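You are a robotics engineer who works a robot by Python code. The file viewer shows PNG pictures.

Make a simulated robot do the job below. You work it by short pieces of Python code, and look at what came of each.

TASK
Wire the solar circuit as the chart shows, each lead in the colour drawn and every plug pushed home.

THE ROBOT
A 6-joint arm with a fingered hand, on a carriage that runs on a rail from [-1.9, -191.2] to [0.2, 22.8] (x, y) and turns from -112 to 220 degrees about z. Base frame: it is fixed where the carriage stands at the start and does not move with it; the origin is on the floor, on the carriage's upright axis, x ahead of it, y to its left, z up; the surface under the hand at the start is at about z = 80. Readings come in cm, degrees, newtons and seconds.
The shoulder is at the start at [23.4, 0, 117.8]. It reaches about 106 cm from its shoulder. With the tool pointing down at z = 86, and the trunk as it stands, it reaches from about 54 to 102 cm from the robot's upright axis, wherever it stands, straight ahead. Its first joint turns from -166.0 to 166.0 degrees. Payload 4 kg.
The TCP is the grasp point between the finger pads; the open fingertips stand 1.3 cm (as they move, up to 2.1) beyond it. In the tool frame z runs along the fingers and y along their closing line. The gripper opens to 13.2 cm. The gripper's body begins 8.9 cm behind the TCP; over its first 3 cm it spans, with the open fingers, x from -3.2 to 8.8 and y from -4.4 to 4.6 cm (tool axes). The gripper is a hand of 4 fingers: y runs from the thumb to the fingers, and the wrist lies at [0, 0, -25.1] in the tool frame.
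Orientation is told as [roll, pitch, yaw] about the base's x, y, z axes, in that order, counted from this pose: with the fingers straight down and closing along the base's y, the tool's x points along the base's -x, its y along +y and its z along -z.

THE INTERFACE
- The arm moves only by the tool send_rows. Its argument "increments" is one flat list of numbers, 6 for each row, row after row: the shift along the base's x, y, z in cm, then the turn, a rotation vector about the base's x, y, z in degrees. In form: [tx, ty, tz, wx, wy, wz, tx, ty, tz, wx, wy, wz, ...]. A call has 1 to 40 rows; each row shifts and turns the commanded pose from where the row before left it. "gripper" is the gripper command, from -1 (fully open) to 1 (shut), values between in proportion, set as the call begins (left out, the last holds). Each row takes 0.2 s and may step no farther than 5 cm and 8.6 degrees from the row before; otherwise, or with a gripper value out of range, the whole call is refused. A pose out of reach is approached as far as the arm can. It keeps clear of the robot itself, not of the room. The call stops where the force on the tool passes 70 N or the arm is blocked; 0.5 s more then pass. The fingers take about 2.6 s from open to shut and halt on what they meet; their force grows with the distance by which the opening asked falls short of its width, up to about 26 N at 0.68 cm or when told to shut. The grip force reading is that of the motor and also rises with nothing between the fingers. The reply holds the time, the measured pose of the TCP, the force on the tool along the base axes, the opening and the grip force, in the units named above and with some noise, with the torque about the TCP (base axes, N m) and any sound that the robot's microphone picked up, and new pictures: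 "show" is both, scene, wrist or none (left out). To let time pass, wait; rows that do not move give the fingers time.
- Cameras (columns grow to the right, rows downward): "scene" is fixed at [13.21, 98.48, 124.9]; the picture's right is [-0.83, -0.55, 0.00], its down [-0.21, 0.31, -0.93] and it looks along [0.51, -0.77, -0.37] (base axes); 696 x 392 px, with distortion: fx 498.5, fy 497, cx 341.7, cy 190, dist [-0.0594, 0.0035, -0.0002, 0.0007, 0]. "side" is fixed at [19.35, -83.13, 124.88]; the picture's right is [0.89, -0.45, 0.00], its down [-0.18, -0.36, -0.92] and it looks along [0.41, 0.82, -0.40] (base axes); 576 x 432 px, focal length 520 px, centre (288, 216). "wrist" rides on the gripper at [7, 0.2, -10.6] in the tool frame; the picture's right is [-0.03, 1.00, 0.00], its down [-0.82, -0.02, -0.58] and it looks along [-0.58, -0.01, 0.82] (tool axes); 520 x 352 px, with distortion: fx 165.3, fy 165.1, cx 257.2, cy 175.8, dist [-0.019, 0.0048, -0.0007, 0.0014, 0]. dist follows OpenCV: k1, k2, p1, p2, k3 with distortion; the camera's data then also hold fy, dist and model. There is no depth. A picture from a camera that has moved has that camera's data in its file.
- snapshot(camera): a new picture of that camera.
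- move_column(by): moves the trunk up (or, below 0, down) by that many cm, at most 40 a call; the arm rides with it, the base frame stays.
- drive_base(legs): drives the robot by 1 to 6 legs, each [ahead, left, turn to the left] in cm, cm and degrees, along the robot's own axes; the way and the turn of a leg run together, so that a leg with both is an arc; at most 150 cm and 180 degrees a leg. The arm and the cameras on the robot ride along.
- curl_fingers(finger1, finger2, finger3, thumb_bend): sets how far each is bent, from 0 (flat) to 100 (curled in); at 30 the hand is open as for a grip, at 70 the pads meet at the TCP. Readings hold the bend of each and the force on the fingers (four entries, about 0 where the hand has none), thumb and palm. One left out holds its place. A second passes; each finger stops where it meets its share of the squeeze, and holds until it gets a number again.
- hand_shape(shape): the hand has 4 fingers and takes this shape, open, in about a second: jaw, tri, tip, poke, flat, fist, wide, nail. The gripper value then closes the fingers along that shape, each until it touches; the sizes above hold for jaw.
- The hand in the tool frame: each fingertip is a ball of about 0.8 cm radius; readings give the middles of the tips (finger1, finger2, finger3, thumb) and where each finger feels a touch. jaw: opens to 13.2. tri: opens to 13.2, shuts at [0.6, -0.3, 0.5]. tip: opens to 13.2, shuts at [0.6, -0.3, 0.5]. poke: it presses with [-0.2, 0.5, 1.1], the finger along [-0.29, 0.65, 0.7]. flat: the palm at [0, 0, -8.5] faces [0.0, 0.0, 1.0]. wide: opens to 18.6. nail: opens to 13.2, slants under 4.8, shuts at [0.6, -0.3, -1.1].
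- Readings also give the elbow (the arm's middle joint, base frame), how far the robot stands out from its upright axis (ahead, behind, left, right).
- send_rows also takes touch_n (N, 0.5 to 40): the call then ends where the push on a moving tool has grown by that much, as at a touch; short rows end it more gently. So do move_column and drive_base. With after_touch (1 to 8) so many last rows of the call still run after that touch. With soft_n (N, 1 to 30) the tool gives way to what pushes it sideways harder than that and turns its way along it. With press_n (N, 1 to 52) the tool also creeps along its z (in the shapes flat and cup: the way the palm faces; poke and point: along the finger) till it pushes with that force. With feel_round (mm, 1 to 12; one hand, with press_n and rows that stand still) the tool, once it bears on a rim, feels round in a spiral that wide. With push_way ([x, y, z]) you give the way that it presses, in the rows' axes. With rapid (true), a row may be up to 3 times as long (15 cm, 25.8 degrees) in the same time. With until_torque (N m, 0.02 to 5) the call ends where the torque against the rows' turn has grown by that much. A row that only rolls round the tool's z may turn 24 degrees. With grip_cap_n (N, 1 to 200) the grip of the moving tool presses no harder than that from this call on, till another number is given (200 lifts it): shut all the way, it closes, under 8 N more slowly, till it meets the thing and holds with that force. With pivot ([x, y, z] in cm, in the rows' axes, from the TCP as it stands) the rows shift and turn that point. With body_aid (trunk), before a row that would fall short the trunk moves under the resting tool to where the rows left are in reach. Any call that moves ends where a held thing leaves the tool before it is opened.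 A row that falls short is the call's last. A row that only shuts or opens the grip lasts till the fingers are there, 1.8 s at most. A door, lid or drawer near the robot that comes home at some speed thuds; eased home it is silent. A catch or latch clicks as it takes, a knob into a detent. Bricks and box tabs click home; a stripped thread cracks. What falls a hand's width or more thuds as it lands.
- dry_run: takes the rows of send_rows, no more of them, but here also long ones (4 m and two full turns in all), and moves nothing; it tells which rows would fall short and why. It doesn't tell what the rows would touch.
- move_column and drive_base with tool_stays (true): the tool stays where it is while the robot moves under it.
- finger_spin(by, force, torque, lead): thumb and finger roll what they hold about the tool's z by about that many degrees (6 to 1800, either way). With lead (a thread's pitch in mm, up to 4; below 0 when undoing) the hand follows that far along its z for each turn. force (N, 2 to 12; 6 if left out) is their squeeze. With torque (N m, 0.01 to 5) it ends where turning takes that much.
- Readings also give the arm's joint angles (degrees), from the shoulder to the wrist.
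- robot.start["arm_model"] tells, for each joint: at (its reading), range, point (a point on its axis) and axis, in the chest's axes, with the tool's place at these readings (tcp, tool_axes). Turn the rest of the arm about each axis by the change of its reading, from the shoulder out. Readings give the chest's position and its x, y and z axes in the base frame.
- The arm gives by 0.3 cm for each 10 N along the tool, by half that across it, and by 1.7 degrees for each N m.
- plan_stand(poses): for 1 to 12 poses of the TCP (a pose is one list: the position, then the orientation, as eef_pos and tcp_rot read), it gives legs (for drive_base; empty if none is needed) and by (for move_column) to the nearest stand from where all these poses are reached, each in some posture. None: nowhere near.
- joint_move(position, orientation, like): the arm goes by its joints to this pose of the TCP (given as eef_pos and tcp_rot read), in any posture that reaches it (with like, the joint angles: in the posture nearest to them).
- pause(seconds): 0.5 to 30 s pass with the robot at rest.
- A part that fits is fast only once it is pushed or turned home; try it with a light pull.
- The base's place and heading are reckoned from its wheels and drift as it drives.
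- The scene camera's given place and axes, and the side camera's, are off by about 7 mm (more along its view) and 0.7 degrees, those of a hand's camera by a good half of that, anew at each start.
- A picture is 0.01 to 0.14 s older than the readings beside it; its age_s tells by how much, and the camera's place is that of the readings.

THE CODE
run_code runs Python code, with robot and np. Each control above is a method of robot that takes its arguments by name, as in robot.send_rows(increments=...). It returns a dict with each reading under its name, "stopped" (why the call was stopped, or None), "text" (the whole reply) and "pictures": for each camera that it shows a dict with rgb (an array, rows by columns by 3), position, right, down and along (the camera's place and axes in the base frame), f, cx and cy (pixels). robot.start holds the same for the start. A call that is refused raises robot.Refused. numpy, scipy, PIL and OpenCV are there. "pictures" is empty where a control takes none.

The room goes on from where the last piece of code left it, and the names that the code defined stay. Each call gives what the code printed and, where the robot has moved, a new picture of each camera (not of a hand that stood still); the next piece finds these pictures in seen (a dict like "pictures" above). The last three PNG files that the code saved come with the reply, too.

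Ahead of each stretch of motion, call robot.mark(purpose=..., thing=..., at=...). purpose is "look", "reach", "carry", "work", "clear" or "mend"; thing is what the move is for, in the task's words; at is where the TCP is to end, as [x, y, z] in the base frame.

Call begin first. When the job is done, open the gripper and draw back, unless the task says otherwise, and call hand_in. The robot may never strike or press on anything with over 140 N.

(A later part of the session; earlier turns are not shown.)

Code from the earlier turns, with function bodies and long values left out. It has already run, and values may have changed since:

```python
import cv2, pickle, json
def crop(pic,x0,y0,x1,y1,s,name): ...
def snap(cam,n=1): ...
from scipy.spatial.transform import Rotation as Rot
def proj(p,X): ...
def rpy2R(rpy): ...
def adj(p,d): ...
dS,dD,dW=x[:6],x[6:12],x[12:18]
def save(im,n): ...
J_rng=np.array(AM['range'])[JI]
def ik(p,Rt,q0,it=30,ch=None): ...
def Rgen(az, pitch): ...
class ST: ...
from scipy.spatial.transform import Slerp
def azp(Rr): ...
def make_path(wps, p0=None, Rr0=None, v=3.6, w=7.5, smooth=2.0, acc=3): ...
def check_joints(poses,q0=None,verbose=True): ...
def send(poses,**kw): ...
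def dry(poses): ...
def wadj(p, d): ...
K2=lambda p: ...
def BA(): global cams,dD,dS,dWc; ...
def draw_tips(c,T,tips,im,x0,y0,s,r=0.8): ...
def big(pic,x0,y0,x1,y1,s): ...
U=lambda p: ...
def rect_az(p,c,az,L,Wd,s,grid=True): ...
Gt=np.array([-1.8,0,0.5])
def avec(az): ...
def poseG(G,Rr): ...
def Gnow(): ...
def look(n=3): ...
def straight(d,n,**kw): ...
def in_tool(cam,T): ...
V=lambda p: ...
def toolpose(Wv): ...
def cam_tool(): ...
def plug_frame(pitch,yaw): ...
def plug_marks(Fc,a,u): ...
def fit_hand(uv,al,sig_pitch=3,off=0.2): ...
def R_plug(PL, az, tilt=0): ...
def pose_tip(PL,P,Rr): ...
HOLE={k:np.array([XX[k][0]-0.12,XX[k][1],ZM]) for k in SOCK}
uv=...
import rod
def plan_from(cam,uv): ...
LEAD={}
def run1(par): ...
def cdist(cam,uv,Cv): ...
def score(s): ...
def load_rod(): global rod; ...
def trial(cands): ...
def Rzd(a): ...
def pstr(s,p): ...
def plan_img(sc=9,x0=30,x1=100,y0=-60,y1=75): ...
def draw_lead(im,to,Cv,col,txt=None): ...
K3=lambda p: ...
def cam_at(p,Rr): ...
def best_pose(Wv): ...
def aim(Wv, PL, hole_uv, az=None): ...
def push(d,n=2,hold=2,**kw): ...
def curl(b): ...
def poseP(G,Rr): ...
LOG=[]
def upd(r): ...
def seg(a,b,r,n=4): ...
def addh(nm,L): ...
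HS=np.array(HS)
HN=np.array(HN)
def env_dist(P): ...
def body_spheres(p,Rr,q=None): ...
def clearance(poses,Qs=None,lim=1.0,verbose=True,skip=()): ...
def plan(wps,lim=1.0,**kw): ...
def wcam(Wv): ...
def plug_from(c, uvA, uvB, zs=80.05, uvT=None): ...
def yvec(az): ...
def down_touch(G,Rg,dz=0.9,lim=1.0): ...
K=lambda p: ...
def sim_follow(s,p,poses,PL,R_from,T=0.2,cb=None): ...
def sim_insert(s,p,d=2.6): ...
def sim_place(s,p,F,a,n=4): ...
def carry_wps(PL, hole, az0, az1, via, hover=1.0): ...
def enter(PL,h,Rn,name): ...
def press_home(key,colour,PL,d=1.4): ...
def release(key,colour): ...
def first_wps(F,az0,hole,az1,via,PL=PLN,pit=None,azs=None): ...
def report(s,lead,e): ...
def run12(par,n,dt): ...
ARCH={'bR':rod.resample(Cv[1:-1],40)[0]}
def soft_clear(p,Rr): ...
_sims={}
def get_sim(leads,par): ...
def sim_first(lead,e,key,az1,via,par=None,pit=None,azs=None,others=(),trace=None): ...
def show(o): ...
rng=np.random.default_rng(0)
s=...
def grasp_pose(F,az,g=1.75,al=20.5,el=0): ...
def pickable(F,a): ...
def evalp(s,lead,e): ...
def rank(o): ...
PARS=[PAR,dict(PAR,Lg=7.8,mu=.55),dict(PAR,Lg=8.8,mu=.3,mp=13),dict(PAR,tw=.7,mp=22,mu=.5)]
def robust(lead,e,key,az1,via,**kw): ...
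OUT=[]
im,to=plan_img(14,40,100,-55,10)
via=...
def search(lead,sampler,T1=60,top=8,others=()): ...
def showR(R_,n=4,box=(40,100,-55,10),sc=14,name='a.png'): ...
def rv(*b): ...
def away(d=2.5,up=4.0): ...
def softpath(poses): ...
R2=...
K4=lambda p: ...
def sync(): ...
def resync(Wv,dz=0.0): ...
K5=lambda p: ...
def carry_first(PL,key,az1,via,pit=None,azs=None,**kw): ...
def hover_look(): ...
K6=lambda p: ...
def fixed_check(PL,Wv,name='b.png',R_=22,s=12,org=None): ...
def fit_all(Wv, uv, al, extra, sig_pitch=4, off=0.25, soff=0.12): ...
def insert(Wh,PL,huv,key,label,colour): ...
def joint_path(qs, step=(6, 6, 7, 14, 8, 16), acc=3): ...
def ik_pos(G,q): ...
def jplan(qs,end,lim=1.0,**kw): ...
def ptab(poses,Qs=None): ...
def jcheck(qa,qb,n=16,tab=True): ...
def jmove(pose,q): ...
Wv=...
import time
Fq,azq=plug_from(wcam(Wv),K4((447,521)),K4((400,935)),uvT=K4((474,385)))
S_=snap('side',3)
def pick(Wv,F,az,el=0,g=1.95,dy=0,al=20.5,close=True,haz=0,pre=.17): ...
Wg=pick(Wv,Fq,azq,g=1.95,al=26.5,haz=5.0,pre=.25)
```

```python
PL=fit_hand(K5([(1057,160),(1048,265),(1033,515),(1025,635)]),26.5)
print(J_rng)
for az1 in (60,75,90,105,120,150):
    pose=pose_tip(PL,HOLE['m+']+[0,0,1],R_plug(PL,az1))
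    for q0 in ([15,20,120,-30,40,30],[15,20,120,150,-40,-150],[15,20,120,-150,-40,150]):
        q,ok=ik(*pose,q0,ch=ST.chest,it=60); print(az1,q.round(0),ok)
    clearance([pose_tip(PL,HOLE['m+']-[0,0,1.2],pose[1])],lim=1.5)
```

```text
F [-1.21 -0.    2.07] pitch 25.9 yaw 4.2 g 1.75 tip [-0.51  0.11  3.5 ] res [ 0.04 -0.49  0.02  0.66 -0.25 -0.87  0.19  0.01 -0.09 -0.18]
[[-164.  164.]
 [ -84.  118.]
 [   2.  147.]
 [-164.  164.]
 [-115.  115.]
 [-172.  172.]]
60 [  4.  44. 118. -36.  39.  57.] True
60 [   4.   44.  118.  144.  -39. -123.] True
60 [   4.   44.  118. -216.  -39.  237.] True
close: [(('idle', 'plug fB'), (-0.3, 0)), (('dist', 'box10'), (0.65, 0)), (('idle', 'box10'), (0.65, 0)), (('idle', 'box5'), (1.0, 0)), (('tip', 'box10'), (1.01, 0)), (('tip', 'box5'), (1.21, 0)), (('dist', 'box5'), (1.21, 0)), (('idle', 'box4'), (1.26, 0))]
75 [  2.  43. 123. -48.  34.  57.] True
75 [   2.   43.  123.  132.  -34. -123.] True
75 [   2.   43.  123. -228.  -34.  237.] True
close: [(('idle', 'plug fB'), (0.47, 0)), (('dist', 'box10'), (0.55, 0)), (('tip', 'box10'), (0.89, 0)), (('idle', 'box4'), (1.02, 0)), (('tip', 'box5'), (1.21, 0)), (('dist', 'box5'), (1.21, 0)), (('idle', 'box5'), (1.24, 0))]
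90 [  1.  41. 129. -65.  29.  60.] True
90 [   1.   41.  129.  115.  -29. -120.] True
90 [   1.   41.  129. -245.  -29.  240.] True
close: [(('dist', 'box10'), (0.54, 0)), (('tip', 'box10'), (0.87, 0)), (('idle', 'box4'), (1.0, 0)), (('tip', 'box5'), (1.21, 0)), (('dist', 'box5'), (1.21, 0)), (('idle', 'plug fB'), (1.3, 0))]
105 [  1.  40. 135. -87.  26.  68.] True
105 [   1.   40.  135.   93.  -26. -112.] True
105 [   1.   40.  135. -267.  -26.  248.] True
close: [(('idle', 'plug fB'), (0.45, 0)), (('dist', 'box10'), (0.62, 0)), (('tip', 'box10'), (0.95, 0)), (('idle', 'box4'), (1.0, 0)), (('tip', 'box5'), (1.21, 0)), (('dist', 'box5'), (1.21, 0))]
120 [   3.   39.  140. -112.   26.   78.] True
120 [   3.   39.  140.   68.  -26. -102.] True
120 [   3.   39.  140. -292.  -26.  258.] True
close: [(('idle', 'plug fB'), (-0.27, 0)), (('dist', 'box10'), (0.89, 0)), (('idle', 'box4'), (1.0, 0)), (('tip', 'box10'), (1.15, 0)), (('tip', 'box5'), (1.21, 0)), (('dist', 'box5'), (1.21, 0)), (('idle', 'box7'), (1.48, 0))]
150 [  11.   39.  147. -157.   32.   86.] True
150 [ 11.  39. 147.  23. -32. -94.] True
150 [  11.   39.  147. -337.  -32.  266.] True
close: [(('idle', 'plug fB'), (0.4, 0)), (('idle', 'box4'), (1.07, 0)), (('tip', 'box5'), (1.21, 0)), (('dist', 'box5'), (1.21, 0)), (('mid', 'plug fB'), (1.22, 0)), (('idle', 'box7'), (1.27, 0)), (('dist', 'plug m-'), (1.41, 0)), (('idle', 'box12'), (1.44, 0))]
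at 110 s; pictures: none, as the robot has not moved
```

```python
ks=[k for k,v in globals().items() if not callable(v) and not k.startswith('__')]
print(ks[-70:])
for k in ks[-45:]:
    v=globals()[k]
    if isinstance(v,dict) and 'via' in v: print(k,v)
    if isinstance(v,list) and len(v) and isinstance(v[0],tuple) and len(v[0])==4 and isinstance(v[0][1],dict): print(k,[a[1] for a in v[:3]])
print(list(_sims.keys()))
print(ARCH['bR'].round(1).tolist())
for k in LEAD: print(k,np.round(LEAD[k][0],1).tolist(),LEAD[k][1:])
```

```text
['CH0', 'CHu', 'CHv', 'CHn', 'Gc', 'a_', 'W15', 'c15', 'azq', 'G1', 'tt', 'W16', 'st1', 'OPT', 'az1', 'W17', 'NA', 'D18', 'P2', 'a0', 'a1', 'u_', 'PLN', 'key', 'loop2', 'S18', 'd18', 'PL2', 'p16', 'R16', 'm', 'C1', 'e2', 'ARCH', '_sims', 'rng', 'OUT', 'via', 'PARS', 'os_', 'R1', 'R2', 'Fq', 'pg', 'p2', 'Wg', 'Pq', 'a2', 'F2', 'org', 'az2', 'daz', 'q0', 'qa', 'hov', 'qe', 'qm', 'qn', 'Qs', 'aw', 'hi', 'qh', 'q1_', 'q2_', 'P1', 'inspect', 'S_', 'D_', 'ps', 'pose']
R1 [{'e': 0, 'key': 'm+', 'az1': 115.0, 'via': [[94.0, -32.8, 104.8], [75.9, -7.2, 90.9]]}, {'e': 0, 'key': 'm+', 'az1': 95.0, 'via': [[94.7, -20.4, 93.9], [81.2, -6.5, 95.7]]}, {'e': 0, 'key': 'm+', 'az1': 115.0, 'via': [[85.0, -33.5, 93.6], [80.7, -14.1, 89.1]]}]
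[(('yR',), (('Lg', 8.3), ('tw', 1.1), ('Lf', 0), ('mp', 16), ('mu', 0.4), ('damp', 0.02), ('rest', 1), ('m', 2.2))), (('yR',), (('Lg', 7.8), ('tw', 1.1), ('Lf', 0), ('mp', 16), ('mu', 0.55), ('damp', 0.02), ('rest', 1), ('m', 2.2))), (('yR',), (('Lg', 8.8), ('tw', 1.1), ('Lf', 0), ('mp', 13), ('mu', 0.3), ('damp', 0.02), ('rest', 1), ('m', 2.2))), (('yR',), (('Lg', 8.3), ('tw', 0.7), ('Lf', 0), ('mp', 22), ('mu', 0.5), ('damp', 0.02), ('rest', 1), ('m', 2.2)))]
[[63.0, -18.2, 87.5], [62.8, -18.2, 88.5], [62.6, -18.5, 89.4], [62.4, -18.9, 90.2], [62.1, -19.5, 90.9], [61.7, -20.2, 91.5], [61.4, -21.0, 91.9], [61.0, -21.8, 92.2], [60.5, -22.7, 92.4], [60.0, -23.5, 92.6], [59.4, -24.3, 92.6], [58.9, -25.1, 92.6], [58.5, -26.0, 92.5], [58.2, -26.9, 92.4], [58.1, -27.9, 92.2], [57.9, -28.8, 92.0], [57.6, -29.7, 91.9], [57.2, -30.6, 91.7], [56.6, -31.3, 91.7], [55.8, -31.9, 91.7], [54.9, -32.1, 91.7], [53.9, -31.9, 91.9], [53.1, -31.4, 92.2], [52.5, -30.7, 92.4], [52.1, -29.9, 92.6], [51.7, -29.0, 92.7], [51.4, -28.0, 92.9], [51.0, -27.2, 93.0], [50.6, -26.3, 93.1], [50.3, -25.4, 93.1], [49.9, -24.5, 93.1], [49.6, -23.6, 93.0], [49.3, -22.7, 92.9], [49.0, -21.8, 92.6], [48.7, -20.9, 92.2], [48.4, -20.2, 91.7], [48.2, -19.5, 91.1], [48.0, -18.9, 90.3], [47.8, -18.4, 89.5], [47.8, -18.1, 88.5], [47.8, -18.1, 87.6]]
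bR [[57.9, -31.5], [56.1, -35.6], [54.7, -39.3], [53.3, -42.3], [52.9, -44.7], [51.9, -46.8], [50.5, -47.5], [49.1, -47.3], [48.2, -45.9], [48.5, -43.4], [49.3, -40.7], [51.3, -36.4], [52.9, -33.0], [54.2, -30.1]] (70, 70)
yR [[84.2, -29.7], [83.5, -33.6], [82.8, -37.1], [82.2, -40.9], [82.2, -43.8], [81.8, -45.8], [80.9, -46.8], [79.2, -47.0], [77.8, -45.7], [77.5, -43.0], [78.0, -39.7], [78.8, -36.9], [79.4, -33.2], [80.3, -29.4]] (83, 82)
rR [[66.3, -35.0], [64.9, -38.9], [64.0, -42.4], [63.3, -45.3], [62.1, -48.3], [61.4, -50.5], [60.5, -51.6], [59.1, -51.9], [57.9, -51.0], [57.6, -49.5], [58.0, -47.4], [58.7, -45.1], [59.4, -42.0], [61.1, -38.0], [62.4, -34.0]] (74, 73)
yL [[52.4, 46.4], [52.3, 50.3], [52.6, 54.1], [53.0, 57.5], [52.7, 60.1], [52.7, 62.4], [52.1, 63.6], [50.7, 64.3], [49.3, 64.0], [48.6, 62.5], [48.6, 59.9], [48.6, 57.1], [48.3, 54.5], [48.5, 50.6], [48.6, 46.4]] (-90, -90)
at 110 s; pictures: none, as the robot has not moved
```

```python
print([a[1] for a in R2[:3]] if isinstance(R2,list) else R2)
def sim_second(s,pn,poses,PL,R_from):
    s.hold(pn); sim_follow(s,pn,poses,PL,R_from); s.wait(.5); sim_insert(s,pn); s.wait(1.0)
c=R2[0][1]
s,_=sim_first('yR',par=PARS[2],**c); pn='yR'+str(1-c['e']); print(s.plug(pn))
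s.hold(pn); sim_place(s,pn,Fq,avec(azq),n=8); s.wait(.5); st_y=s.state(); C0=s.curve('yR'); print(C0.round(1).tolist())
Dd=adj(snap('side',2),dD); im=big(Dd,220,170,520,310,4)
uv=(proj(Dd,C0)-[220,170]+.5)*4; cv2.polylines(im,[uv.astype(np.int32)],False,(255,0,255),1,cv2.LINE_AA); save(im,'d.png')
```

```text
[[ 0.22 -0.87  0.45]
 [-0.37 -0.5  -0.78]
 [ 0.9   0.   -0.43]]
Traceback (most recent call last):
  File "code85", line 5, in <module>
    s,_=sim_first('yR',par=PARS[2],**c); pn='yR'+str(1-c['e']); print(s.plug(pn))
        ~~~~~~~~~^^^^^^^^^^^^^^^^^^^^^^
TypeError: sim_first() argument after ** must be a mapping, not numpy.float64
at 110 s; pictures: none, as the robot has not moved
```

```python
for l in LOG[-22:]:
    if 'eef_pos' in l: Rr=rpy2R(l['tcp_rot']); print(l['time'],np.round(np.array(l['eef_pos'])+Rr@Gt,1),np.round(azp(Rr)),l['joint angles'])
print(c if isinstance(c,dict) else '', via, OUT[:2] if isinstance(OUT,list) and len(str(OUT[:2]))<1500 else '')
```

```text
70.6 [ 47.7 -17.9  87.8] [ 25. 112.] [20.6, 39.1, 0.0, 136.4, -40.2, 25.1, 83.7]
72.1 [ 47.9 -17.9  87. ] [ 25. 112.] [20.3, 40.8, 0.0, 135.8, -41.8, 24.7, 85.6]
73.0 [ 47.7 -18.   87.6] [ 25. 112.] [20.6, 39.6, 0.0, 136.2, -40.5, 24.8, 84.0]
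74.0 [ 47.7 -18.   87.6] [ 25. 112.] [20.5, 39.5, 0.0, 136.2, -40.4, 24.9, 84.0]
78.1 [ 80.  -27.9  83.8] [80. 20.] [44.1, 85.8, 0.0, 46.6, 51.7, 98.7, -51.6]
81.8 [ 80.4 -27.8  80.8] [81. 20.] [43.6, 91.8, 0.0, 37.9, 51.5, 100.8, -50.1]
82.9 [ 80.4 -27.7  80.8] [81. 20.] [43.6, 91.9, 0.0, 37.9, 51.5, 100.8, -50.1]
87.6 [63.  -7.3 88.3] [120. 111.] [-3.4, 37.2, 0.0, 141.0, -114.3, 20.3, 87.6]
89.4 [63.1 -7.1 87.8] [119. 117.] [-9.7, 41.5, 0.0, 135.6, -85.1, 28.5, 62.1]
91.1 [63.1 -7.  86.8] [119. 117.] [-9.8, 43.3, 0.0, 134.6, -85.8, 28.7, 63.0]
92.1 [63.1 -7.1 86.1] [119. 117.] [-9.8, 44.5, 0.0, 134.4, -87.7, 28.8, 65.3]
93.2 [63.1 -7.1 85.8] [119. 117.] [-9.7, 44.6, 0.0, 134.4, -87.8, 28.6, 65.3]
94.4 [62.8 -7.7 87.9] [120. 112.] [-3.6, 38.4, 0.0, 141.2, -115.8, 21.8, 89.8]
95.5 [62.8 -7.7 87.9] [120. 112.] [-3.6, 38.4, 0.0, 141.2, -115.7, 21.9, 89.6]
97.1 [62.9 -7.7 87. ] [120. 113.] [-3.9, 40.3, 0.0, 140.9, -119.4, 23.3, 94.0]
98.0 [63.  -7.8 87.4] [120. 112.] [-3.3, 39.2, 0.0, 140.9, -117.3, 22.1, 91.0]
99.4 [62.7 -7.9 87.4] [120. 112.] [-3.3, 39.2, 0.0, 141.0, -117.2, 22.1, 91.0]
101.7 [64.8 -9.8 97.6] [71. 95.] [5.9, 21.5, 0.0, 138.4, -62.0, 9.7, 74.2]
103.3 [ 80.1 -20.1  96. ] [ 2. 45.] [23.8, 35.8, 0.0, 126.1, -25.6, -28.2, 88.3]
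105.1 [ 84.6 -26.2  84. ] [-17.  27.] [26.4, 61.3, 0.0, 116.2, -9.9, -60.6, 90.3]
108.5 [ 84.7 -26.2  80.9] [-19.  26.] [25.0, 65.9, 0.0, 113.9, -5.4, -63.4, 90.0]
110.0 [ 84.7 -26.4  80.7] [-20.  26.] [25.1, 66.0, 0.0, 113.7, -5.6, -63.5, 90.2]
 [[80.4, -22.8, 96.2], [75.0, -5.6, 94.8]]
at 110 s; pictures: none, as the robot has not moved
```

```python
c=dict(e=1,key='fB',az1=120.,via=[[80.4,-22.8,96.2],[75.0,-5.6,94.8]])
s,_=sim_first('yR',par=PARS[2],**c); pn='yR0'; print(s.plug(pn))
s.hold(pn); sim_place(s,pn,Fq,avec(azq),n=8); s.wait(.5); st_y=s.state(); C0=s.curve('yR'); print(C0.round(1).tolist())
Dd=adj(snap('side',2),dD); im=big(Dd,220,170,520,310,4)
uv=(proj(Dd,C0)-[220,170]+.5)*4; cv2.polylines(im,[uv.astype(np.int32)],False,(255,0,255),1,cv2.LINE_AA); save(im,'d.png')
```

```text
(array([ 87.87, -18.74,  80.56]), array([ 0.98, -0.08, -0.17]))
[[87.9, -27.6, 80.6], [83.3, -25.5, 80.6], [80.9, -24.3, 80.7], [78.4, -23.3, 81.0], [75.8, -22.4, 81.3], [73.1, -21.9, 81.7], [70.4, -22.1, 81.6], [67.7, -22.5, 81.6], [65.3, -22.0, 82.7], [64.5, -20.4, 84.8], [64.9, -18.5, 86.7], [65.0, -16.4, 88.4], [64.8, -14.1, 89.9], [64.1, -11.5, 90.6], [63.2, -9.0, 89.9], [62.9, -7.7, 87.6], [62.9, -7.5, 82.6]]
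at 110 s; pictures: d.png
```

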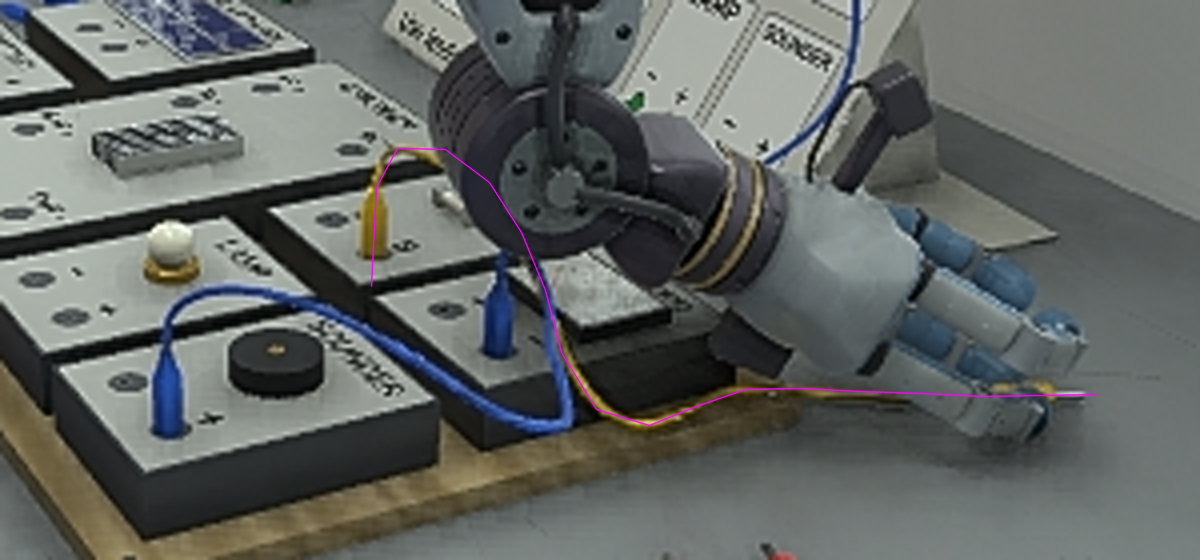

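```python
def slerp_wps(PL,key,az1,via,fs,lift=2.0):
    Ri=R_plug(PL,az1); sl=Slerp([0,1],Rot.from_matrix(np.array([ST.cR,Ri])))
    return [(ST.cp+[0,0,lift],ST.cR)]+[pose_tip(PL,v,sl(f).as_matrix()) for v,f in zip(via,fs)]+[pose_tip(PL,HOLE[key]+[0,0,3.0],Ri),pose_tip(PL,HOLE[key]+[0,0,1.0],Ri)]
for az1 in (90,):
  for via,fs in (([[84,-24,87],[74,-16,90],[66,-13.6,89.5]],[.2,.6,.92]),([[82,-20,88],[70,-14,90]],[.3,.8])):
    wps=slerp_wps(PL,'m+',az1,via,fs); poses=plan(wps); softpath(poses); Qs=check_joints(poses,verbose=False)
    s.set(st_y); sim_follow(s,pn,poses,PL,ST.cR); s.wait(.5); print(s.curve('yR').round(0).tolist()); sim_insert(s,pn); s.wait(1); print(s.curve('yR').round(0).tolist())
ptab(poses,Qs); dry(poses);
```

```text
rows 22 q end [   1.11   41.27  128.98  115.34  -29.04 -119.68] margin [138.3   52.    17.97  36.6   51.5   46.3 ] max step [ 2.18  3.85  2.41 54.94  5.74 58.94]
close: [(('pod', 'box5'), (0.63, 0)), (('dist', 'table'), (0.65, 0)), (('tip', 'table'), (0.71, 0))]
soft [-1, 0, 2, 5, 7, 7, 7, 8, 8, 9, 8, 8, 8, 7, 6, 6, 5, 5, 5, 4, 4, 4]
[[63.0, -14.0, 85.0], [63.0, -14.0, 90.0], [62.0, -14.0, 93.0], [60.0, -13.0, 95.0], [58.0, -13.0, 96.0], [55.0, -13.0, 97.0], [52.0, -13.0, 97.0], [50.0, -13.0, 97.0], [48.0, -12.0, 95.0], [50.0, -12.0, 93.0], [52.0, -11.0, 92.0], [55.0, -11.0, 93.0], [58.0, -10.0, 93.0], [60.0, -9.0, 92.0], [62.0, -8.0, 90.0], [63.0, -8.0, 88.0], [63.0, -8.0, 83.0]]
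[[63.0, -14.0, 83.0], [63.0, -14.0, 88.0], [62.0, -14.0, 90.0], [60.0, -14.0, 92.0], [58.0, -14.0, 94.0], [56.0, -14.0, 95.0], [53.0, -14.0, 96.0], [51.0, -14.0, 96.0], [49.0, -14.0, 94.0], [50.0, -13.0, 92.0], [53.0, -12.0, 92.0], [55.0, -11.0, 92.0], [58.0, -10.0, 92.0], [60.0, -9.0, 92.0], [62.0, -8.0, 90.0], [63.0, -8.0, 88.0], [63.0, -8.0, 83.0]]
rows 22 q end [   1.11   41.27  128.98  115.34  -29.04 -119.68] margin [138.9   52.    17.95  34.57  51.5   48.53] max step [ 2.12  3.59  2.56 56.82  6.05 60.92]
close: [(('pod', 'box5'), (0.57, 0)), (('dist', 'table'), (0.62, 0)), (('tip', 'table'), (0.68, 0))]
soft [-1, 0, 2, 5, 7, 7, 8, 8, 9, 9, 9, 8, 8, 7, 7, 7, 6, 5, 4, 4, 4, 4]
[[63.0, -14.0, 85.0], [63.0, -14.0, 90.0], [62.0, -14.0, 93.0], [60.0, -13.0, 95.0], [58.0, -13.0, 96.0], [55.0, -13.0, 96.0], [52.0, -13.0, 97.0], [50.0, -13.0, 97.0], [48.0, -13.0, 95.0], [50.0, -12.0, 93.0], [52.0, -12.0, 92.0], [55.0, -11.0, 93.0], [58.0, -10.0, 93.0], [60.0, -9.0, 92.0], [62.0, -8.0, 90.0], [63.0, -8.0, 88.0], [63.0, -8.0, 83.0]]
[[63.0, -14.0, 83.0], [63.0, -14.0, 88.0], [62.0, -14.0, 90.0], [60.0, -14.0, 92.0], [58.0, -14.0, 94.0], [56.0, -14.0, 95.0], [53.0, -14.0, 96.0], [51.0, -15.0, 96.0], [49.0, -14.0, 94.0], [50.0, -13.0, 92.0], [53.0, -12.0, 92.0], [55.0, -11.0, 92.0], [58.0, -10.0, 92.0], [60.0, -9.0, 92.0], [62.0, -8.0, 90.0], [63.0, -8.0, 88.0], [63.0, -8.0, 83.0]]
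0 [ 84.49 -26.1   81.5 ] [-19.  27.] roll 0 [ 25.  65. 115.  -5. -62.  90.]
1 [ 84.1  -25.67  82.91] [-17.  28.] roll 2 [ 25.  62. 116.  -6. -60.  88.]
2 [ 83.16 -24.64  84.26] [-13.  31.] roll 6 [ 25.  59. 119.  -9. -56.  84.]
3 [ 82.16 -23.53  85.45] [-8. 35.] roll 10 [ 25.  55. 121. -10. -51.  79.]
4 [ 81.18 -22.42  86.66] [-2. 39.] roll 13 [ 24.  51. 123. -12. -46.  75.]
5 [ 80.21 -21.33  87.87] [ 4. 44.] roll 16 [ 23.  48. 124. -13. -40.  71.]
6 [ 79.23 -20.3   88.99] [10. 48.] roll 18 [ 22.  45. 125. -14. -34.  66.]
7 [ 78.16 -19.56  89.66] [16. 53.] roll 20 [ 21.  42. 126. -15. -28.  62.]
8 [ 77.04 -18.98  90.07] [23. 59.] roll 21 [ 21.  41. 126. -15. -23.  57.]
9 [ 75.93 -18.41  90.46] [29. 65.] roll 22 [ 20.  39. 126. -14. -17.  51.]
10 [ 74.85 -17.84  90.85] [36. 71.] roll 22 [ 18.  38. 126. -10. -12.  43.]
11 [ 73.78 -17.26  91.26] [43. 77.] roll 22 [ 17.  36. 126.   2.  -7.  25.]
12 [ 72.74 -16.66  91.66] [50. 84.] roll 20 [ 15.  35. 126.  53.  -4. -30.]
13 [ 71.72 -16.05  92.07] [56. 89.] roll 18 [ 13.  35. 126. 110.  -6. -91.]
14 [ 70.72 -15.43  92.47] [62. 95.] roll 16 [  11.   34.  126.  125.  -11. -109.]
15 [ 69.71 -14.81  92.83] [ 68. 100.] roll 13 [   9.   34.  126.  129.  -16. -118.]
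16 [ 68.46 -14.37  92.77] [ 74. 104.] roll 10 [   7.   34.  126.  129.  -20. -122.]
17 [ 66.88 -14.16  92.18] [ 79. 108.] roll 6 [   6.   35.  127.  127.  -23. -123.]
18 [ 65.25 -13.99  91.47] [ 84. 111.] roll 2 [   4.   36.  128.  123.  -26. -123.]
19 [ 63.76 -13.81  90.53] [ 88. 114.] roll -2 [   2.   38.  129.  120.  -29. -123.]
20 [ 63.14 -13.73  89.28] [ 89. 116.] roll -4 [   1.   40.  129.  117.  -29. -121.]
21 [ 62.95 -13.71  88.44] [ 90. 116.] roll -4 [   1.   41.  129.  115.  -29. -120.]
dry: would fall short: row 13, 14, 15, 16 (row 13: the arm can't take that pose from this posture; short by 0.3 cm and 2.0 degrees; another posture of the arm reaches the last pose; with body_aid the robot looks for a place from which the rows are in reach)
fingertips at the last pose, as now bent (base frame): [[64.8, -9.7, 88.3], [64.1, -13.6, 88.5], [61.8, -13.7, 88.6], [60.9, -9.8, 88.5]]
at 110 s; pictures: scene, wrist, side
```

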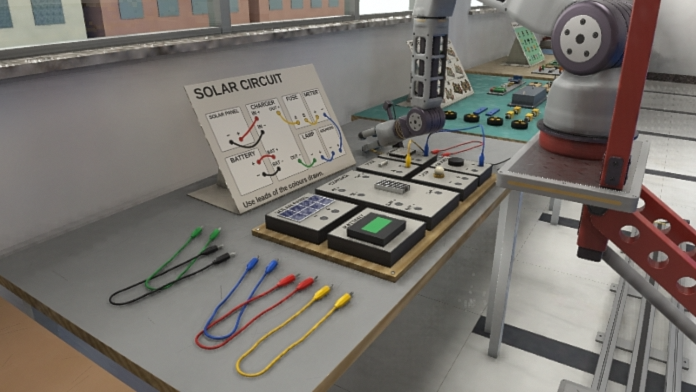

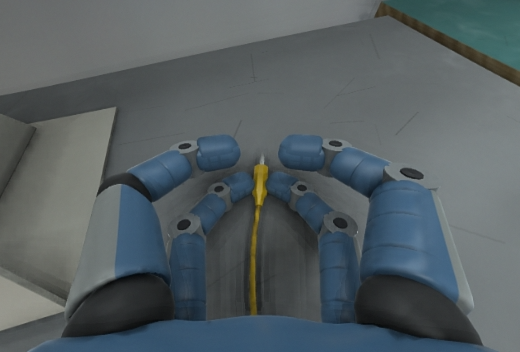

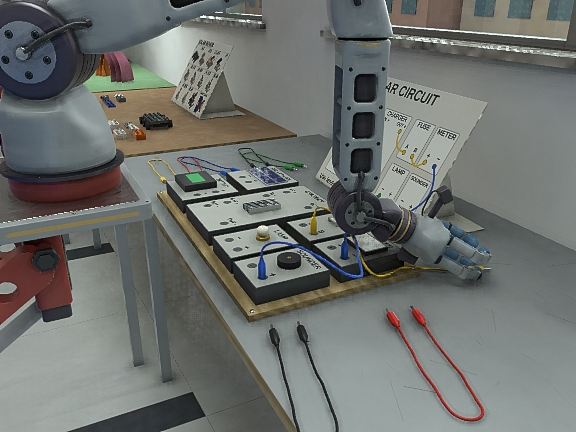

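```python
for az1 in range(-60,200,15):
    w=clearance([pose_tip(PL,HOLE['m+']-[0,0,1.2],R_plug(PL,az1))],lim=1.5,verbose=False); print(az1,sorted([(v[0],k) for k,v in w.items()])[:2])
def yaw_wps(PL,key,az0,az1,via,pit,azs,lift=2.0):
    Ri=R_plug(PL,az1)
    return [(ST.cp+[0,0,lift],ST.cR)]+[pose_tip(PL,v,Rgen(a,p)) for v,a,p in zip(via,azs,pit)]+[pose_tip(PL,HOLE[key]+[0,0,3.0],Ri),pose_tip(PL,HOLE[key]+[0,0,1.0],Ri)]
for az1 in (-180,-90,-30,0,30,60,90):
  for via in ([[82,-20,88],[70,-14,90]],[[78,-26,90],[62,-22,93]],[[75,-24,92],[56,-15,91]]):
    wps=yaw_wps(PL,'m+',-20,az1,via,[50,100],[-20+(az1+20)*.3,-20+(az1+20)*.8]); poses=make_path(wps)
    s.set(st_y); sim_follow(s,pn,poses,PL,ST.cR); s.wait(.5); sim_insert(s,pn); s.wait(1); Cc=s.curve('yR'); print(az1,via,Cc[[4,8,12]].round(0).tolist())
```

```text
-60 [(-1.01, ('idle', 'plug m-')), (0.36, ('idle', 'box10'))]
-45 [(-0.29, ('idle', 'plug m-')), (0.36, ('idle', 'box10'))]
-30 [(-0.16, ('mid', 'plug m-')), (-0.09, ('dist', 'plug m-'))]
-15 [(-0.52, ('dist', 'plug m-')), (-0.44, ('mid', 'plug m-'))]
0 [(-0.11, ('dist', 'plug m-')), (0.1, ('idle', 'box10'))]
15 [(0.1, ('idle', 'box10')), (0.7, ('dist', 'plug m-'))]
30 [(0.1, ('idle', 'box10')), (0.58, ('idle', 'plug fB'))]
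45 [(-0.93, ('idle', 'plug fB')), (0.23, ('idle', 'box10'))]
60 [(-0.3, ('idle', 'plug fB')), (0.65, ('dist', 'box10'))]
75 [(0.47, ('idle', 'plug fB')), (0.55, ('dist', 'box10'))]
90 [(0.54, ('dist', 'box10')), (0.87, ('tip', 'box10'))]
105 [(0.45, ('idle', 'plug fB')), (0.62, ('dist', 'box10'))]
120 [(-0.27, ('idle', 'plug fB')), (0.89, ('dist', 'box10'))]
135 [(-1.21, ('idle', 'plug fB')), (1.0, ('idle', 'box4'))]
150 [(0.4, ('idle', 'plug fB')), (1.07, ('idle', 'box4'))]
165 [(0.82, ('dist', 'plug m-')), (1.15, ('mid', 'plug fB'))]
180 [(0.21, ('dist', 'plug m-')), (0.51, ('mid', 'plug m-'))]
195 [(-0.03, ('dist', 'plug m-')), (0.18, ('mid', 'plug m-'))]
-180 [[82, -20, 88], [70, -14, 90]] [[58.0, -11.0, 91.0], [49.0, -11.0, 87.0], [57.0, -10.0, 92.0]]
-180 [[78, -26, 90], [62, -22, 93]] [[58.0, -11.0, 91.0], [49.0, -11.0, 87.0], [57.0, -10.0, 92.0]]
-180 [[75, -24, 92], [56, -15, 91]] [[58.0, -11.0, 91.0], [49.0, -11.0, 87.0], [57.0, -10.0, 92.0]]
-90 [[82, -20, 88], [70, -14, 90]] [[58.0, -13.0, 93.0], [48.0, -13.0, 92.0], [58.0, -10.0, 93.0]]
-90 [[78, -26, 90], [62, -22, 93]] [[58.0, -13.0, 93.0], [48.0, -13.0, 92.0], [58.0, -10.0, 93.0]]
-90 [[75, -24, 92], [56, -15, 91]] [[68.0, -13.0, 93.0], [77.0, -8.0, 93.0], [68.0, -6.0, 93.0]]
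-30 [[82, -20, 88], [70, -14, 90]] [[59.0, -14.0, 94.0], [49.0, -13.0, 96.0], [58.0, -10.0, 93.0]]
-30 [[78, -26, 90], [62, -22, 93]] [[59.0, -14.0, 94.0], [49.0, -13.0, 96.0], [58.0, -10.0, 93.0]]
-30 [[75, -24, 92], [56, -15, 91]] [[68.0, -12.0, 93.0], [76.0, -6.0, 95.0], [66.0, -6.0, 94.0]]
0 [[82, -20, 88], [70, -14, 90]] [[59.0, -13.0, 94.0], [49.0, -13.0, 95.0], [58.0, -10.0, 93.0]]
0 [[78, -26, 90], [62, -22, 93]] [[59.0, -13.0, 94.0], [49.0, -13.0, 95.0], [58.0, -10.0, 93.0]]
0 [[75, -24, 92], [56, -15, 91]] [[67.0, -12.0, 94.0], [74.0, -7.0, 99.0], [66.0, -7.0, 95.0]]
30 [[82, -20, 88], [70, -14, 90]] [[58.0, -13.0, 94.0], [48.0, -13.0, 94.0], [58.0, -10.0, 93.0]]
30 [[78, -26, 90], [62, -22, 93]] [[58.0, -13.0, 94.0], [48.0, -13.0, 94.0], [58.0, -10.0, 93.0]]
30 [[75, -24, 92], [56, -15, 91]] [[58.0, -13.0, 94.0], [48.0, -13.0, 95.0], [58.0, -10.0, 93.0]]
60 [[82, -20, 88], [70, -14, 90]] [[58.0, -14.0, 94.0], [48.0, -14.0, 94.0], [58.0, -10.0, 92.0]]
60 [[78, -26, 90], [62, -22, 93]] [[58.0, -14.0, 94.0], [48.0, -14.0, 94.0], [58.0, -10.0, 92.0]]
60 [[75, -24, 92], [56, -15, 91]] [[58.0, -14.0, 94.0], [49.0, -14.0, 94.0], [58.0, -10.0, 92.0]]
90 [[82, -20, 88], [70, -14, 90]] [[58.0, -14.0, 94.0], [49.0, -14.0, 94.0], [58.0, -10.0, 92.0]]
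90 [[78, -26, 90], [62, -22, 93]] [[58.0, -14.0, 94.0], [49.0, -14.0, 94.0], [58.0, -10.0, 92.0]]
90 [[75, -24, 92], [56, -15, 91]] [[58.0, -14.0, 94.0], [49.0, -14.0, 94.0], [58.0, -10.0, 92.0]]
at 110 s; pictures: none, as the robot has not moved
```

```python
import mujoco, os
print(os.cpu_count())
def hand_xml():
    g=''; cap=lambda a,b,r:f'<geom type="capsule" fromto="{rod.f(np.r_[a,b]/100)}" size="{r/100}" friction="0.3"/>'
    for sg in (1,-1):
        m=np.array([1,sg,1])
        for a,b,r in (([-1.8,1.8,.5],[-1.8,3.1,-1.2],.8),([-1.8,3.1,-1.2],[-1.8,4.2,-4.3],.9),([-1.8,4.2,-4.3],[-1.8,3.3,-8.7],1),([1.8,1.8,-1.2],[1.8,3.7,-1.6],.9),([1.8,3.7,-1.6],[1.8,5.2,-4.3],1),([1.8,5.2,-4.3],[1.8,3.3,-8.7],1.1)): g+=cap(np.array(a)*m,np.array(b)*m,r)
    for x in (-1.9,0,1.9): g+=cap([x,-3.2,-10.2],[x,3.2,-10.2],1.4)
    g+=cap([0,0,-12.5],[0,0,-20],3.3)+cap([-4.3,0,-11.2],[-4.3,0,-12.3],1)+cap([3,0,-11.8],[7.8,0,-11.6],1.2)+cap([0,-2.5,-25.1],[0,2.5,-25.1],4.7)
    return f'<body name="hand" mocap="true" pos="0 0 2">{g}</body>'
def posts_xml(keys): return ''.join(f'<geom type="capsule" fromto="{rod.f(np.r_[HOLE[k],HOLE[k]+[0,0,3.0]]/100)}" size="0.005"/>' for k in keys)
def set_hand(s,p,Rr):
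    i=s.m.body('hand').mocapid[0]; s.d.mocap_pos[i]=np.array(p)/100; s.d.mocap_quat[i]=rod.wq(Rr)
def follow(s,pose0,poses,pn=None,PL=None,T=0.2,cb=None):
    # the hand goes along the poses; the held plug pn rides with it
    Ps=np.array([pose0[0]]+[a[0] for a in poses]); Rs=Rot.from_matrix(np.array([pose0[1]]+[a[1] for a in poses]))
    k=int(T/s.dt/2); u=np.arange(1,k*len(poses)+1)/k; t=np.arange(len(Ps)); Rr=Slerp(t,Rs)(u); P=np.c_[[np.interp(u,t,Ps[:,j]) for j in range(3)]].T/100
    Q=Rr.as_quat()[:,[3,0,1,2]]; ih=s.m.body('hand').mocapid[0]
    if pn:
        ip=s.m.body('m'+pn).mocapid[0]; Rp=Rs[0].inv()*Rot.from_quat(s.d.mocap_quat[ip][[1,2,3,0]]); pp=Rs[0].inv().apply(s.d.mocap_pos[ip]-Ps[0]/100)
        P2=P+Rr.apply(pp); Q2=(Rr*Rp).as_quat()[:,[3,0,1,2]]
    for j in range(len(u)):
        s.d.mocap_pos[ih]=P[j]; s.d.mocap_quat[ih]=Q[j]
        if pn: s.d.mocap_pos[ip]=P2[j]; s.d.mocap_quat[ip]=Q2[j]
        mujoco.mj_step(s.m,s.d,2)
        if cb and (j+1)%k==0: cb(s)
def seat(s,pn,pose):
    dn=[(pose[0]-[0,0,2.6*(k+1)/4],pose[1]) for k in range(4)]; follow(s,pose,dn,pn); s.wait(.2)
    a=avec(azp(pose[1])[0]); up=make_path([(dn[-1][0]+[0,0,3],pose[1]),(dn[-1][0]+a*2.5+[0,0,7],pose[1]),(dn[-1][0]+a*5+[0,0,18],pose[1])],*dn[-1])
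    follow(s,dn[-1],up); set_hand(s,[0,0,200],np.eye(3)); s.wait(.8)
def mk_sim(leads,par,posts=()):
    return rod.Sim({l:LEAD[l] for l in leads},par,n=14,dt=0.004,extra=hand_xml()+posts_xml(posts))
SY=[]
for par in (PARS[2],PARS[0]):
    s0,_=sim_first('yR',par=par,**c); s0.hold(pn); sim_place(s0,pn,Fq,avec(azq),n=8); s0.wait(.5)
    s2=mk_sim(['yR'],par,['m-','snd+']); s2.d.qpos[:]=s0.d.qpos
    mujoco.mj_forward(s2.m,s2.d); s2.hold('yR0'); s2.hold('yR1'); s2.wait(.3); SY.append((s2,s2.state()))
def try2(s2,st,poses):
    s2.set(st); follow(s2,(ST.cp,ST.cR),poses,pn); s2.wait(.3); C1=s2.curve('yR'); seat(s2,pn,poses[-1]); return C1,s2.curve('yR')
t=time.time()
for az1,via,pit,azs in ((90,[[82,-20,88],[70,-14,90]],[50,100],[10,70]),(165,[[82,-20,88],[70,-14,90]],[40,80],[40,140]),(165,[[80,-16,89],[66,-12,91]],[35,65],[60,160]),(90,[[80,-16,89],[62,-13,91]],[35,70],[60,160]),(165,[[78,-24,91],[60,-18,92]],[45,75],[60,165]),(15,[[78,-24,91],[57,-16,92]],[60,125],[0,15]),(15,[[78,-24,91],[60,-15,91]],[70,140],[0,15])):
    poses=make_path(yaw_wps(PL,'m+',-20,az1,via,pit,azs))
    for s2,st in SY:
        C1,C2=try2(s2,st,poses); print(az1,via,len(poses),C1[[4,8,12]].round(0).tolist(),C2[[4,8,12]].round(0).tolist())
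print(time.time()-t)
```

```text
2
90 [[82, -20, 88], [70, -14, 90]] 22 [[58.0, -11.0, 96.0], [49.0, -7.0, 97.0], [57.0, -7.0, 92.0]] [[58.0, -14.0, 94.0], [49.0, -14.0, 95.0], [58.0, -11.0, 92.0]]
90 [[82, -20, 88], [70, -14, 90]] 22 [[57.0, -12.0, 94.0], [47.0, -10.0, 92.0], [56.0, -8.0, 90.0]] [[58.0, -14.0, 93.0], [48.0, -15.0, 91.0], [57.0, -11.0, 91.0]]
165 [[82, -20, 88], [70, -14, 90]] 32 [[60.0, -17.0, 96.0], [55.0, -23.0, 91.0], [60.0, -13.0, 91.0]] [[59.0, -14.0, 94.0], [49.0, -15.0, 96.0], [58.0, -11.0, 93.0]]
165 [[82, -20, 88], [70, -14, 90]] 32 [[59.0, -19.0, 94.0], [56.0, -23.0, 86.0], [60.0, -14.0, 90.0]] [[57.0, -14.0, 93.0], [48.0, -15.0, 90.0], [58.0, -11.0, 91.0]]
165 [[80, -16, 89], [66, -12, 91]] 35 [[60.0, -18.0, 96.0], [55.0, -23.0, 90.0], [60.0, -13.0, 91.0]] [[59.0, -14.0, 94.0], [49.0, -15.0, 96.0], [58.0, -11.0, 93.0]]
165 [[80, -16, 89], [66, -12, 91]] 35 [[60.0, -19.0, 95.0], [56.0, -23.0, 88.0], [60.0, -14.0, 91.0]] [[57.0, -14.0, 93.0], [48.0, -15.0, 90.0], [57.0, -11.0, 91.0]]
90 [[80, -16, 89], [62, -13, 91]] 39 [[58.0, -11.0, 95.0], [48.0, -8.0, 96.0], [57.0, -7.0, 92.0]] [[58.0, -14.0, 94.0], [49.0, -14.0, 94.0], [58.0, -11.0, 92.0]]
90 [[80, -16, 89], [62, -13, 91]] 39 [[57.0, -12.0, 94.0], [47.0, -10.0, 92.0], [56.0, -8.0, 90.0]] [[57.0, -14.0, 93.0], [48.0, -15.0, 91.0], [57.0, -11.0, 91.0]]
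165 [[78, -24, 91], [60, -18, 92]] 34 [[67.0, -16.0, 96.0], [70.0, -22.0, 90.0], [65.0, -14.0, 92.0]] [[66.0, -12.0, 94.0], [74.0, -12.0, 98.0], [66.0, -11.0, 94.0]]
165 [[78, -24, 91], [60, -18, 92]] 34 [[65.0, -19.0, 93.0], [67.0, -23.0, 84.0], [64.0, -14.0, 87.0]] [[65.0, -18.0, 93.0], [65.0, -24.0, 87.0], [63.0, -14.0, 91.0]]
15 [[78, -24, 91], [57, -16, 92]] 20 [[59.0, -12.0, 96.0], [49.0, -10.0, 98.0], [58.0, -9.0, 94.0]] [[59.0, -13.0, 94.0], [49.0, -14.0, 95.0], [58.0, -10.0, 93.0]]
15 [[78, -24, 91], [57, -16, 92]] 20 [[57.0, -13.0, 94.0], [48.0, -14.0, 88.0], [57.0, -10.0, 91.0]] [[58.0, -13.0, 92.0], [48.0, -13.0, 90.0], [57.0, -10.0, 92.0]]
15 [[78, -24, 91], [60, -15, 91]] 23 [[62.0, -11.0, 97.0], [57.0, -6.0, 104.0], [60.0, -7.0, 95.0]] [[59.0, -13.0, 94.0], [49.0, -14.0, 95.0], [58.0, -10.0, 93.0]]
15 [[78, -24, 91], [60, -15, 91]] 23 [[57.0, -13.0, 94.0], [48.0, -13.0, 91.0], [57.0, -10.0, 92.0]] [[58.0, -13.0, 93.0], [48.0, -13.0, 90.0], [57.0, -10.0, 92.0]]
9.783112049102783
at 110 s; pictures: none, as the robot has not moved
```

```python
def Rroll(az,pit,roll): return Rot.from_rotvec(np.radians(roll)*avec(az)).as_matrix()@Rgen(az,pit)
def wps3(PL,key,az1,via,ors,lift=2.0,p0=None,R0=None):
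    Ri=R_plug(PL,az1); p0=ST.cp if p0 is None else p0; R0=ST.cR if R0 is None else R0
    return [(p0+[0,0,lift],R0)]+[pose_tip(PL,v,Rroll(*o)) for v,o in zip(via,ors)]+[pose_tip(PL,HOLE[key]+[0,0,3.0],Ri),pose_tip(PL,HOLE[key]+[0,0,1.0],Ri)]
O=[]; t=time.time()
while time.time()-t<100:
    az1=float(rng.choice([90,90,100,15])); via=[rv((68,82),(-30,-8),(88,100)),rv((52,66),(-24,-10),(89,98))]
    ors=[rv((-30,az1*.6),(40,90),(-10,10)),rv((az1-50,az1+30),(80,130),(-40,40))]
    poses=make_path(wps3(PL,'m+',az1,via,ors)); C1,C2=try2(*SY[0],poses)
    if C2[8,0]>60:
        C3,C4=try2(*SY[1],poses); O.append((len(poses),az1,via,ors,C2[8].round(0),C4[8].round(0)))
O.sort(key=lambda a:a[0])
for o in O[:14]: print(o)
```

```text
at 110 s; pictures: none, as the robot has not moved
```

```python
Ri=R_plug(PL,90); hov=pose_tip(PL,HOLE['m+']+[0,0,1.0],Ri)
qa,_=ik(ST.cp+[0,0,2.2],ST.cR,ST.q,ch=ST.chest)
qe,_=ik(*hov,[1,41,129,115,-29,-120],ch=ST.chest); qn,_=ik(hov[0]+[0,0,2.5],Ri,qe,ch=ST.chest)
qm=ik_pos(np.array([78,-21,90.5]),qa*.65+qn*.35); qm2=ik_pos(np.array([68.5,-15,93]),qa*.25+qn*.75)
poses,Qs=jplan([ST.q,qa,qm,qm2,qn,qe],hov); ptab(poses,Qs); dry(poses)
for s2,st in SY: C1,C2=try2(s2,st,poses); print(C1[[4,8,12]].round(0).tolist(),C2[[4,8,12]].round(0).tolist())
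```

```text
rows 23 margin [138.9   52.    17.35  48.37  51.5   52.32] end err [-0.  0.  0.]
close: [(('pod', 'box5'), (0.75, 0)), (('dist', 'table'), (0.84, 0)), (('tip', 'table'), (0.91, 0))]
soft [-1, 1, 3, 5, 6, 8, 8, 8, 8, 9, 9, 8, 7, 7, 6, 5, 5, 5, 4, 4, 4, 4, 4]
0 [ 84.52 -26.29  81.79] [-19.  27.] roll 2 [ 24.  65. 115.  -4. -63.  88.]
1 [ 84.35 -26.05  83.15] [-19.  27.] roll 7 [ 23.  62. 116.  -1. -61.  82.]
2 [ 83.93 -25.67  84.4 ] [-18.  28.] roll 14 [ 21.  60. 118.   4. -60.  74.]
3 [ 83.38 -25.23  85.37] [-16.  30.] roll 21 [ 19.  58. 119.   9. -58.  65.]
4 [ 82.7  -24.7   86.29] [-13.  31.] roll 28 [ 17.  57. 121.  14. -57.  56.]
5 [ 81.9  -24.08  87.21] [-10.  33.] roll 34 [ 15.  55. 122.  20. -56.  48.]
6 [ 80.97 -23.37  88.13] [-5. 37.] roll 40 [ 13.  53. 123.  25. -55.  39.]
7 [ 79.93 -22.59  89.03] [ 2. 41.] roll 45 [ 11.  51. 125.  30. -53.  30.]
8 [ 78.8  -21.86  89.86] [10. 48.] roll 49 [  9.  50. 126.  35. -52.  20.]
9 [ 77.63 -21.3   90.57] [20. 60.] roll 52 [  7.  48. 127.  41. -50.  11.]
10 [ 76.44 -20.91  91.13] [31. 77.] roll 53 [  6.  47. 127.  47. -49.   1.]
11 [ 75.24 -20.53  91.58] [41. 96.] roll 51 [  5.  46. 128.  53. -47.  -9.]
12 [ 74.02 -20.01  91.97] [ 51. 110.] roll 49 [  3.  45. 128.  59. -46. -20.]
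13 [ 72.81 -19.3   92.3 ] [ 59. 119.] roll 44 [  2.  44. 128.  65. -44. -30.]
14 [ 71.6  -18.41  92.57] [ 66. 124.] roll 39 [  1.  43. 129.  71. -43. -41.]
15 [ 70.41 -17.35  92.77] [ 71. 126.] roll 33 [ -1.  42. 129.  78. -41. -52.]
16 [ 69.2  -16.28  92.86] [ 75. 126.] roll 26 [ -2.  40. 129.  84. -40. -63.]
17 [ 67.86 -15.51  92.74] [ 79. 126.] roll 20 [ -2.  40. 130.  91. -38. -75.]
18 [ 66.4  -15.17  92.38] [ 81. 125.] roll 13 [ -2.  39. 130.  98. -36. -87.]
19 [ 64.98 -14.86  91.88] [ 84. 122.] roll 6 [  -1.   39.  130.  105.  -34. -100.]
20 [ 63.79 -14.34  91.13] [ 87. 119.] roll 0 [   0.   38.  130.  113.  -32. -113.]
21 [ 63.16 -13.88  89.61] [ 89. 117.] roll -3 [   1.   40.  129.  116.  -30. -119.]
22 [ 62.95 -13.71  88.44] [ 90. 116.] roll -4 [   1.   41.  129.  115.  -29. -120.]
dry: every row is in reach
fingertips at the last pose, as now bent (base frame): [[64.8, -9.7, 88.4], [64.1, -13.6, 88.5], [61.8, -13.7, 88.6], [61.0, -9.8, 88.4]]
[[58.0, -12.0, 95.0], [48.0, -9.0, 95.0], [57.0, -7.0, 92.0]] [[58.0, -14.0, 94.0], [49.0, -14.0, 94.0], [58.0, -11.0, 92.0]]
[[58.0, -12.0, 96.0], [48.0, -10.0, 96.0], [58.0, -9.0, 93.0]] [[57.0, -14.0, 92.0], [48.0, -15.0, 89.0], [57.0, -11.0, 91.0]]
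at 110 s; pictures: scene, wrist, side
```

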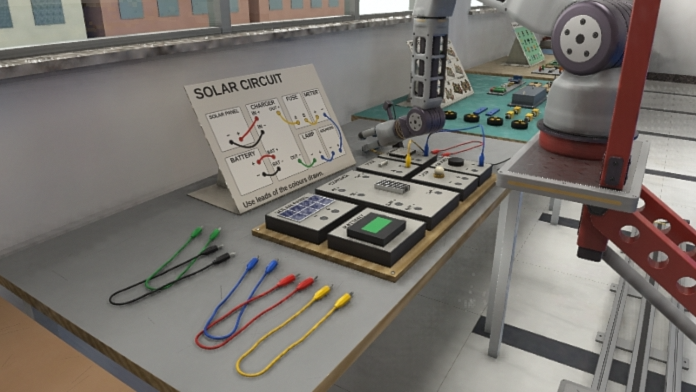

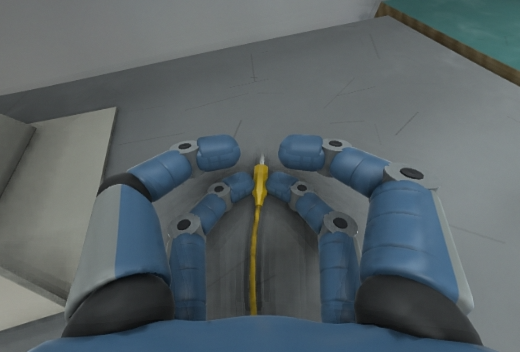

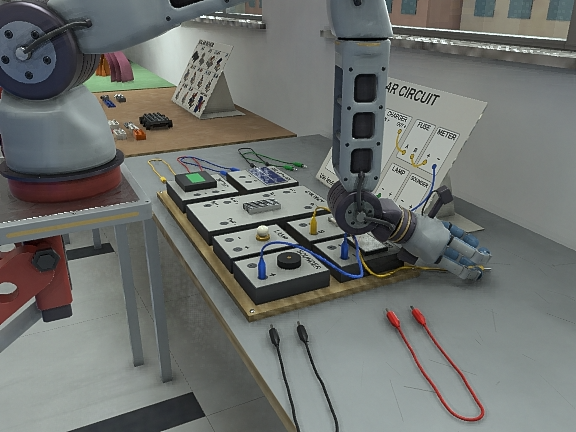

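```python
robot.mark(purpose='carry',thing='yellow plug to the meter + socket',at=[float(x) for x in hov[0]])
r=send(poses); Wh=hover_look(); print(r['fingertips'],r.get('touch'))
```

```text
t 115.1 stop None pos [62.91, -11.9, 87.91] rot [-4.7, -25.8, -87.8] F [1.1, 0.5, 1.0] w 2.28 g 3.9 ff [0.0, 4.3, 4.3, 0.0, 0.1, 0.0] q [1.3, 41.5, 0.0, 129.0, 114.9, -28.8, -119.5]
   err [-0.02 -0.03 -0.2 ] [0.07 0.07 0.15]
[[1.79, 1.7, -1.34], [-1.78, 1.11, 0.42], [-1.85, -1.25, 0.38], [1.87, -1.84, -1.09]] [None, [-1.72, 0.49, 0.36], [-1.89, -0.57, 0.37], None]
at 115 s; pictures: scene, wrist, side, a.png
```

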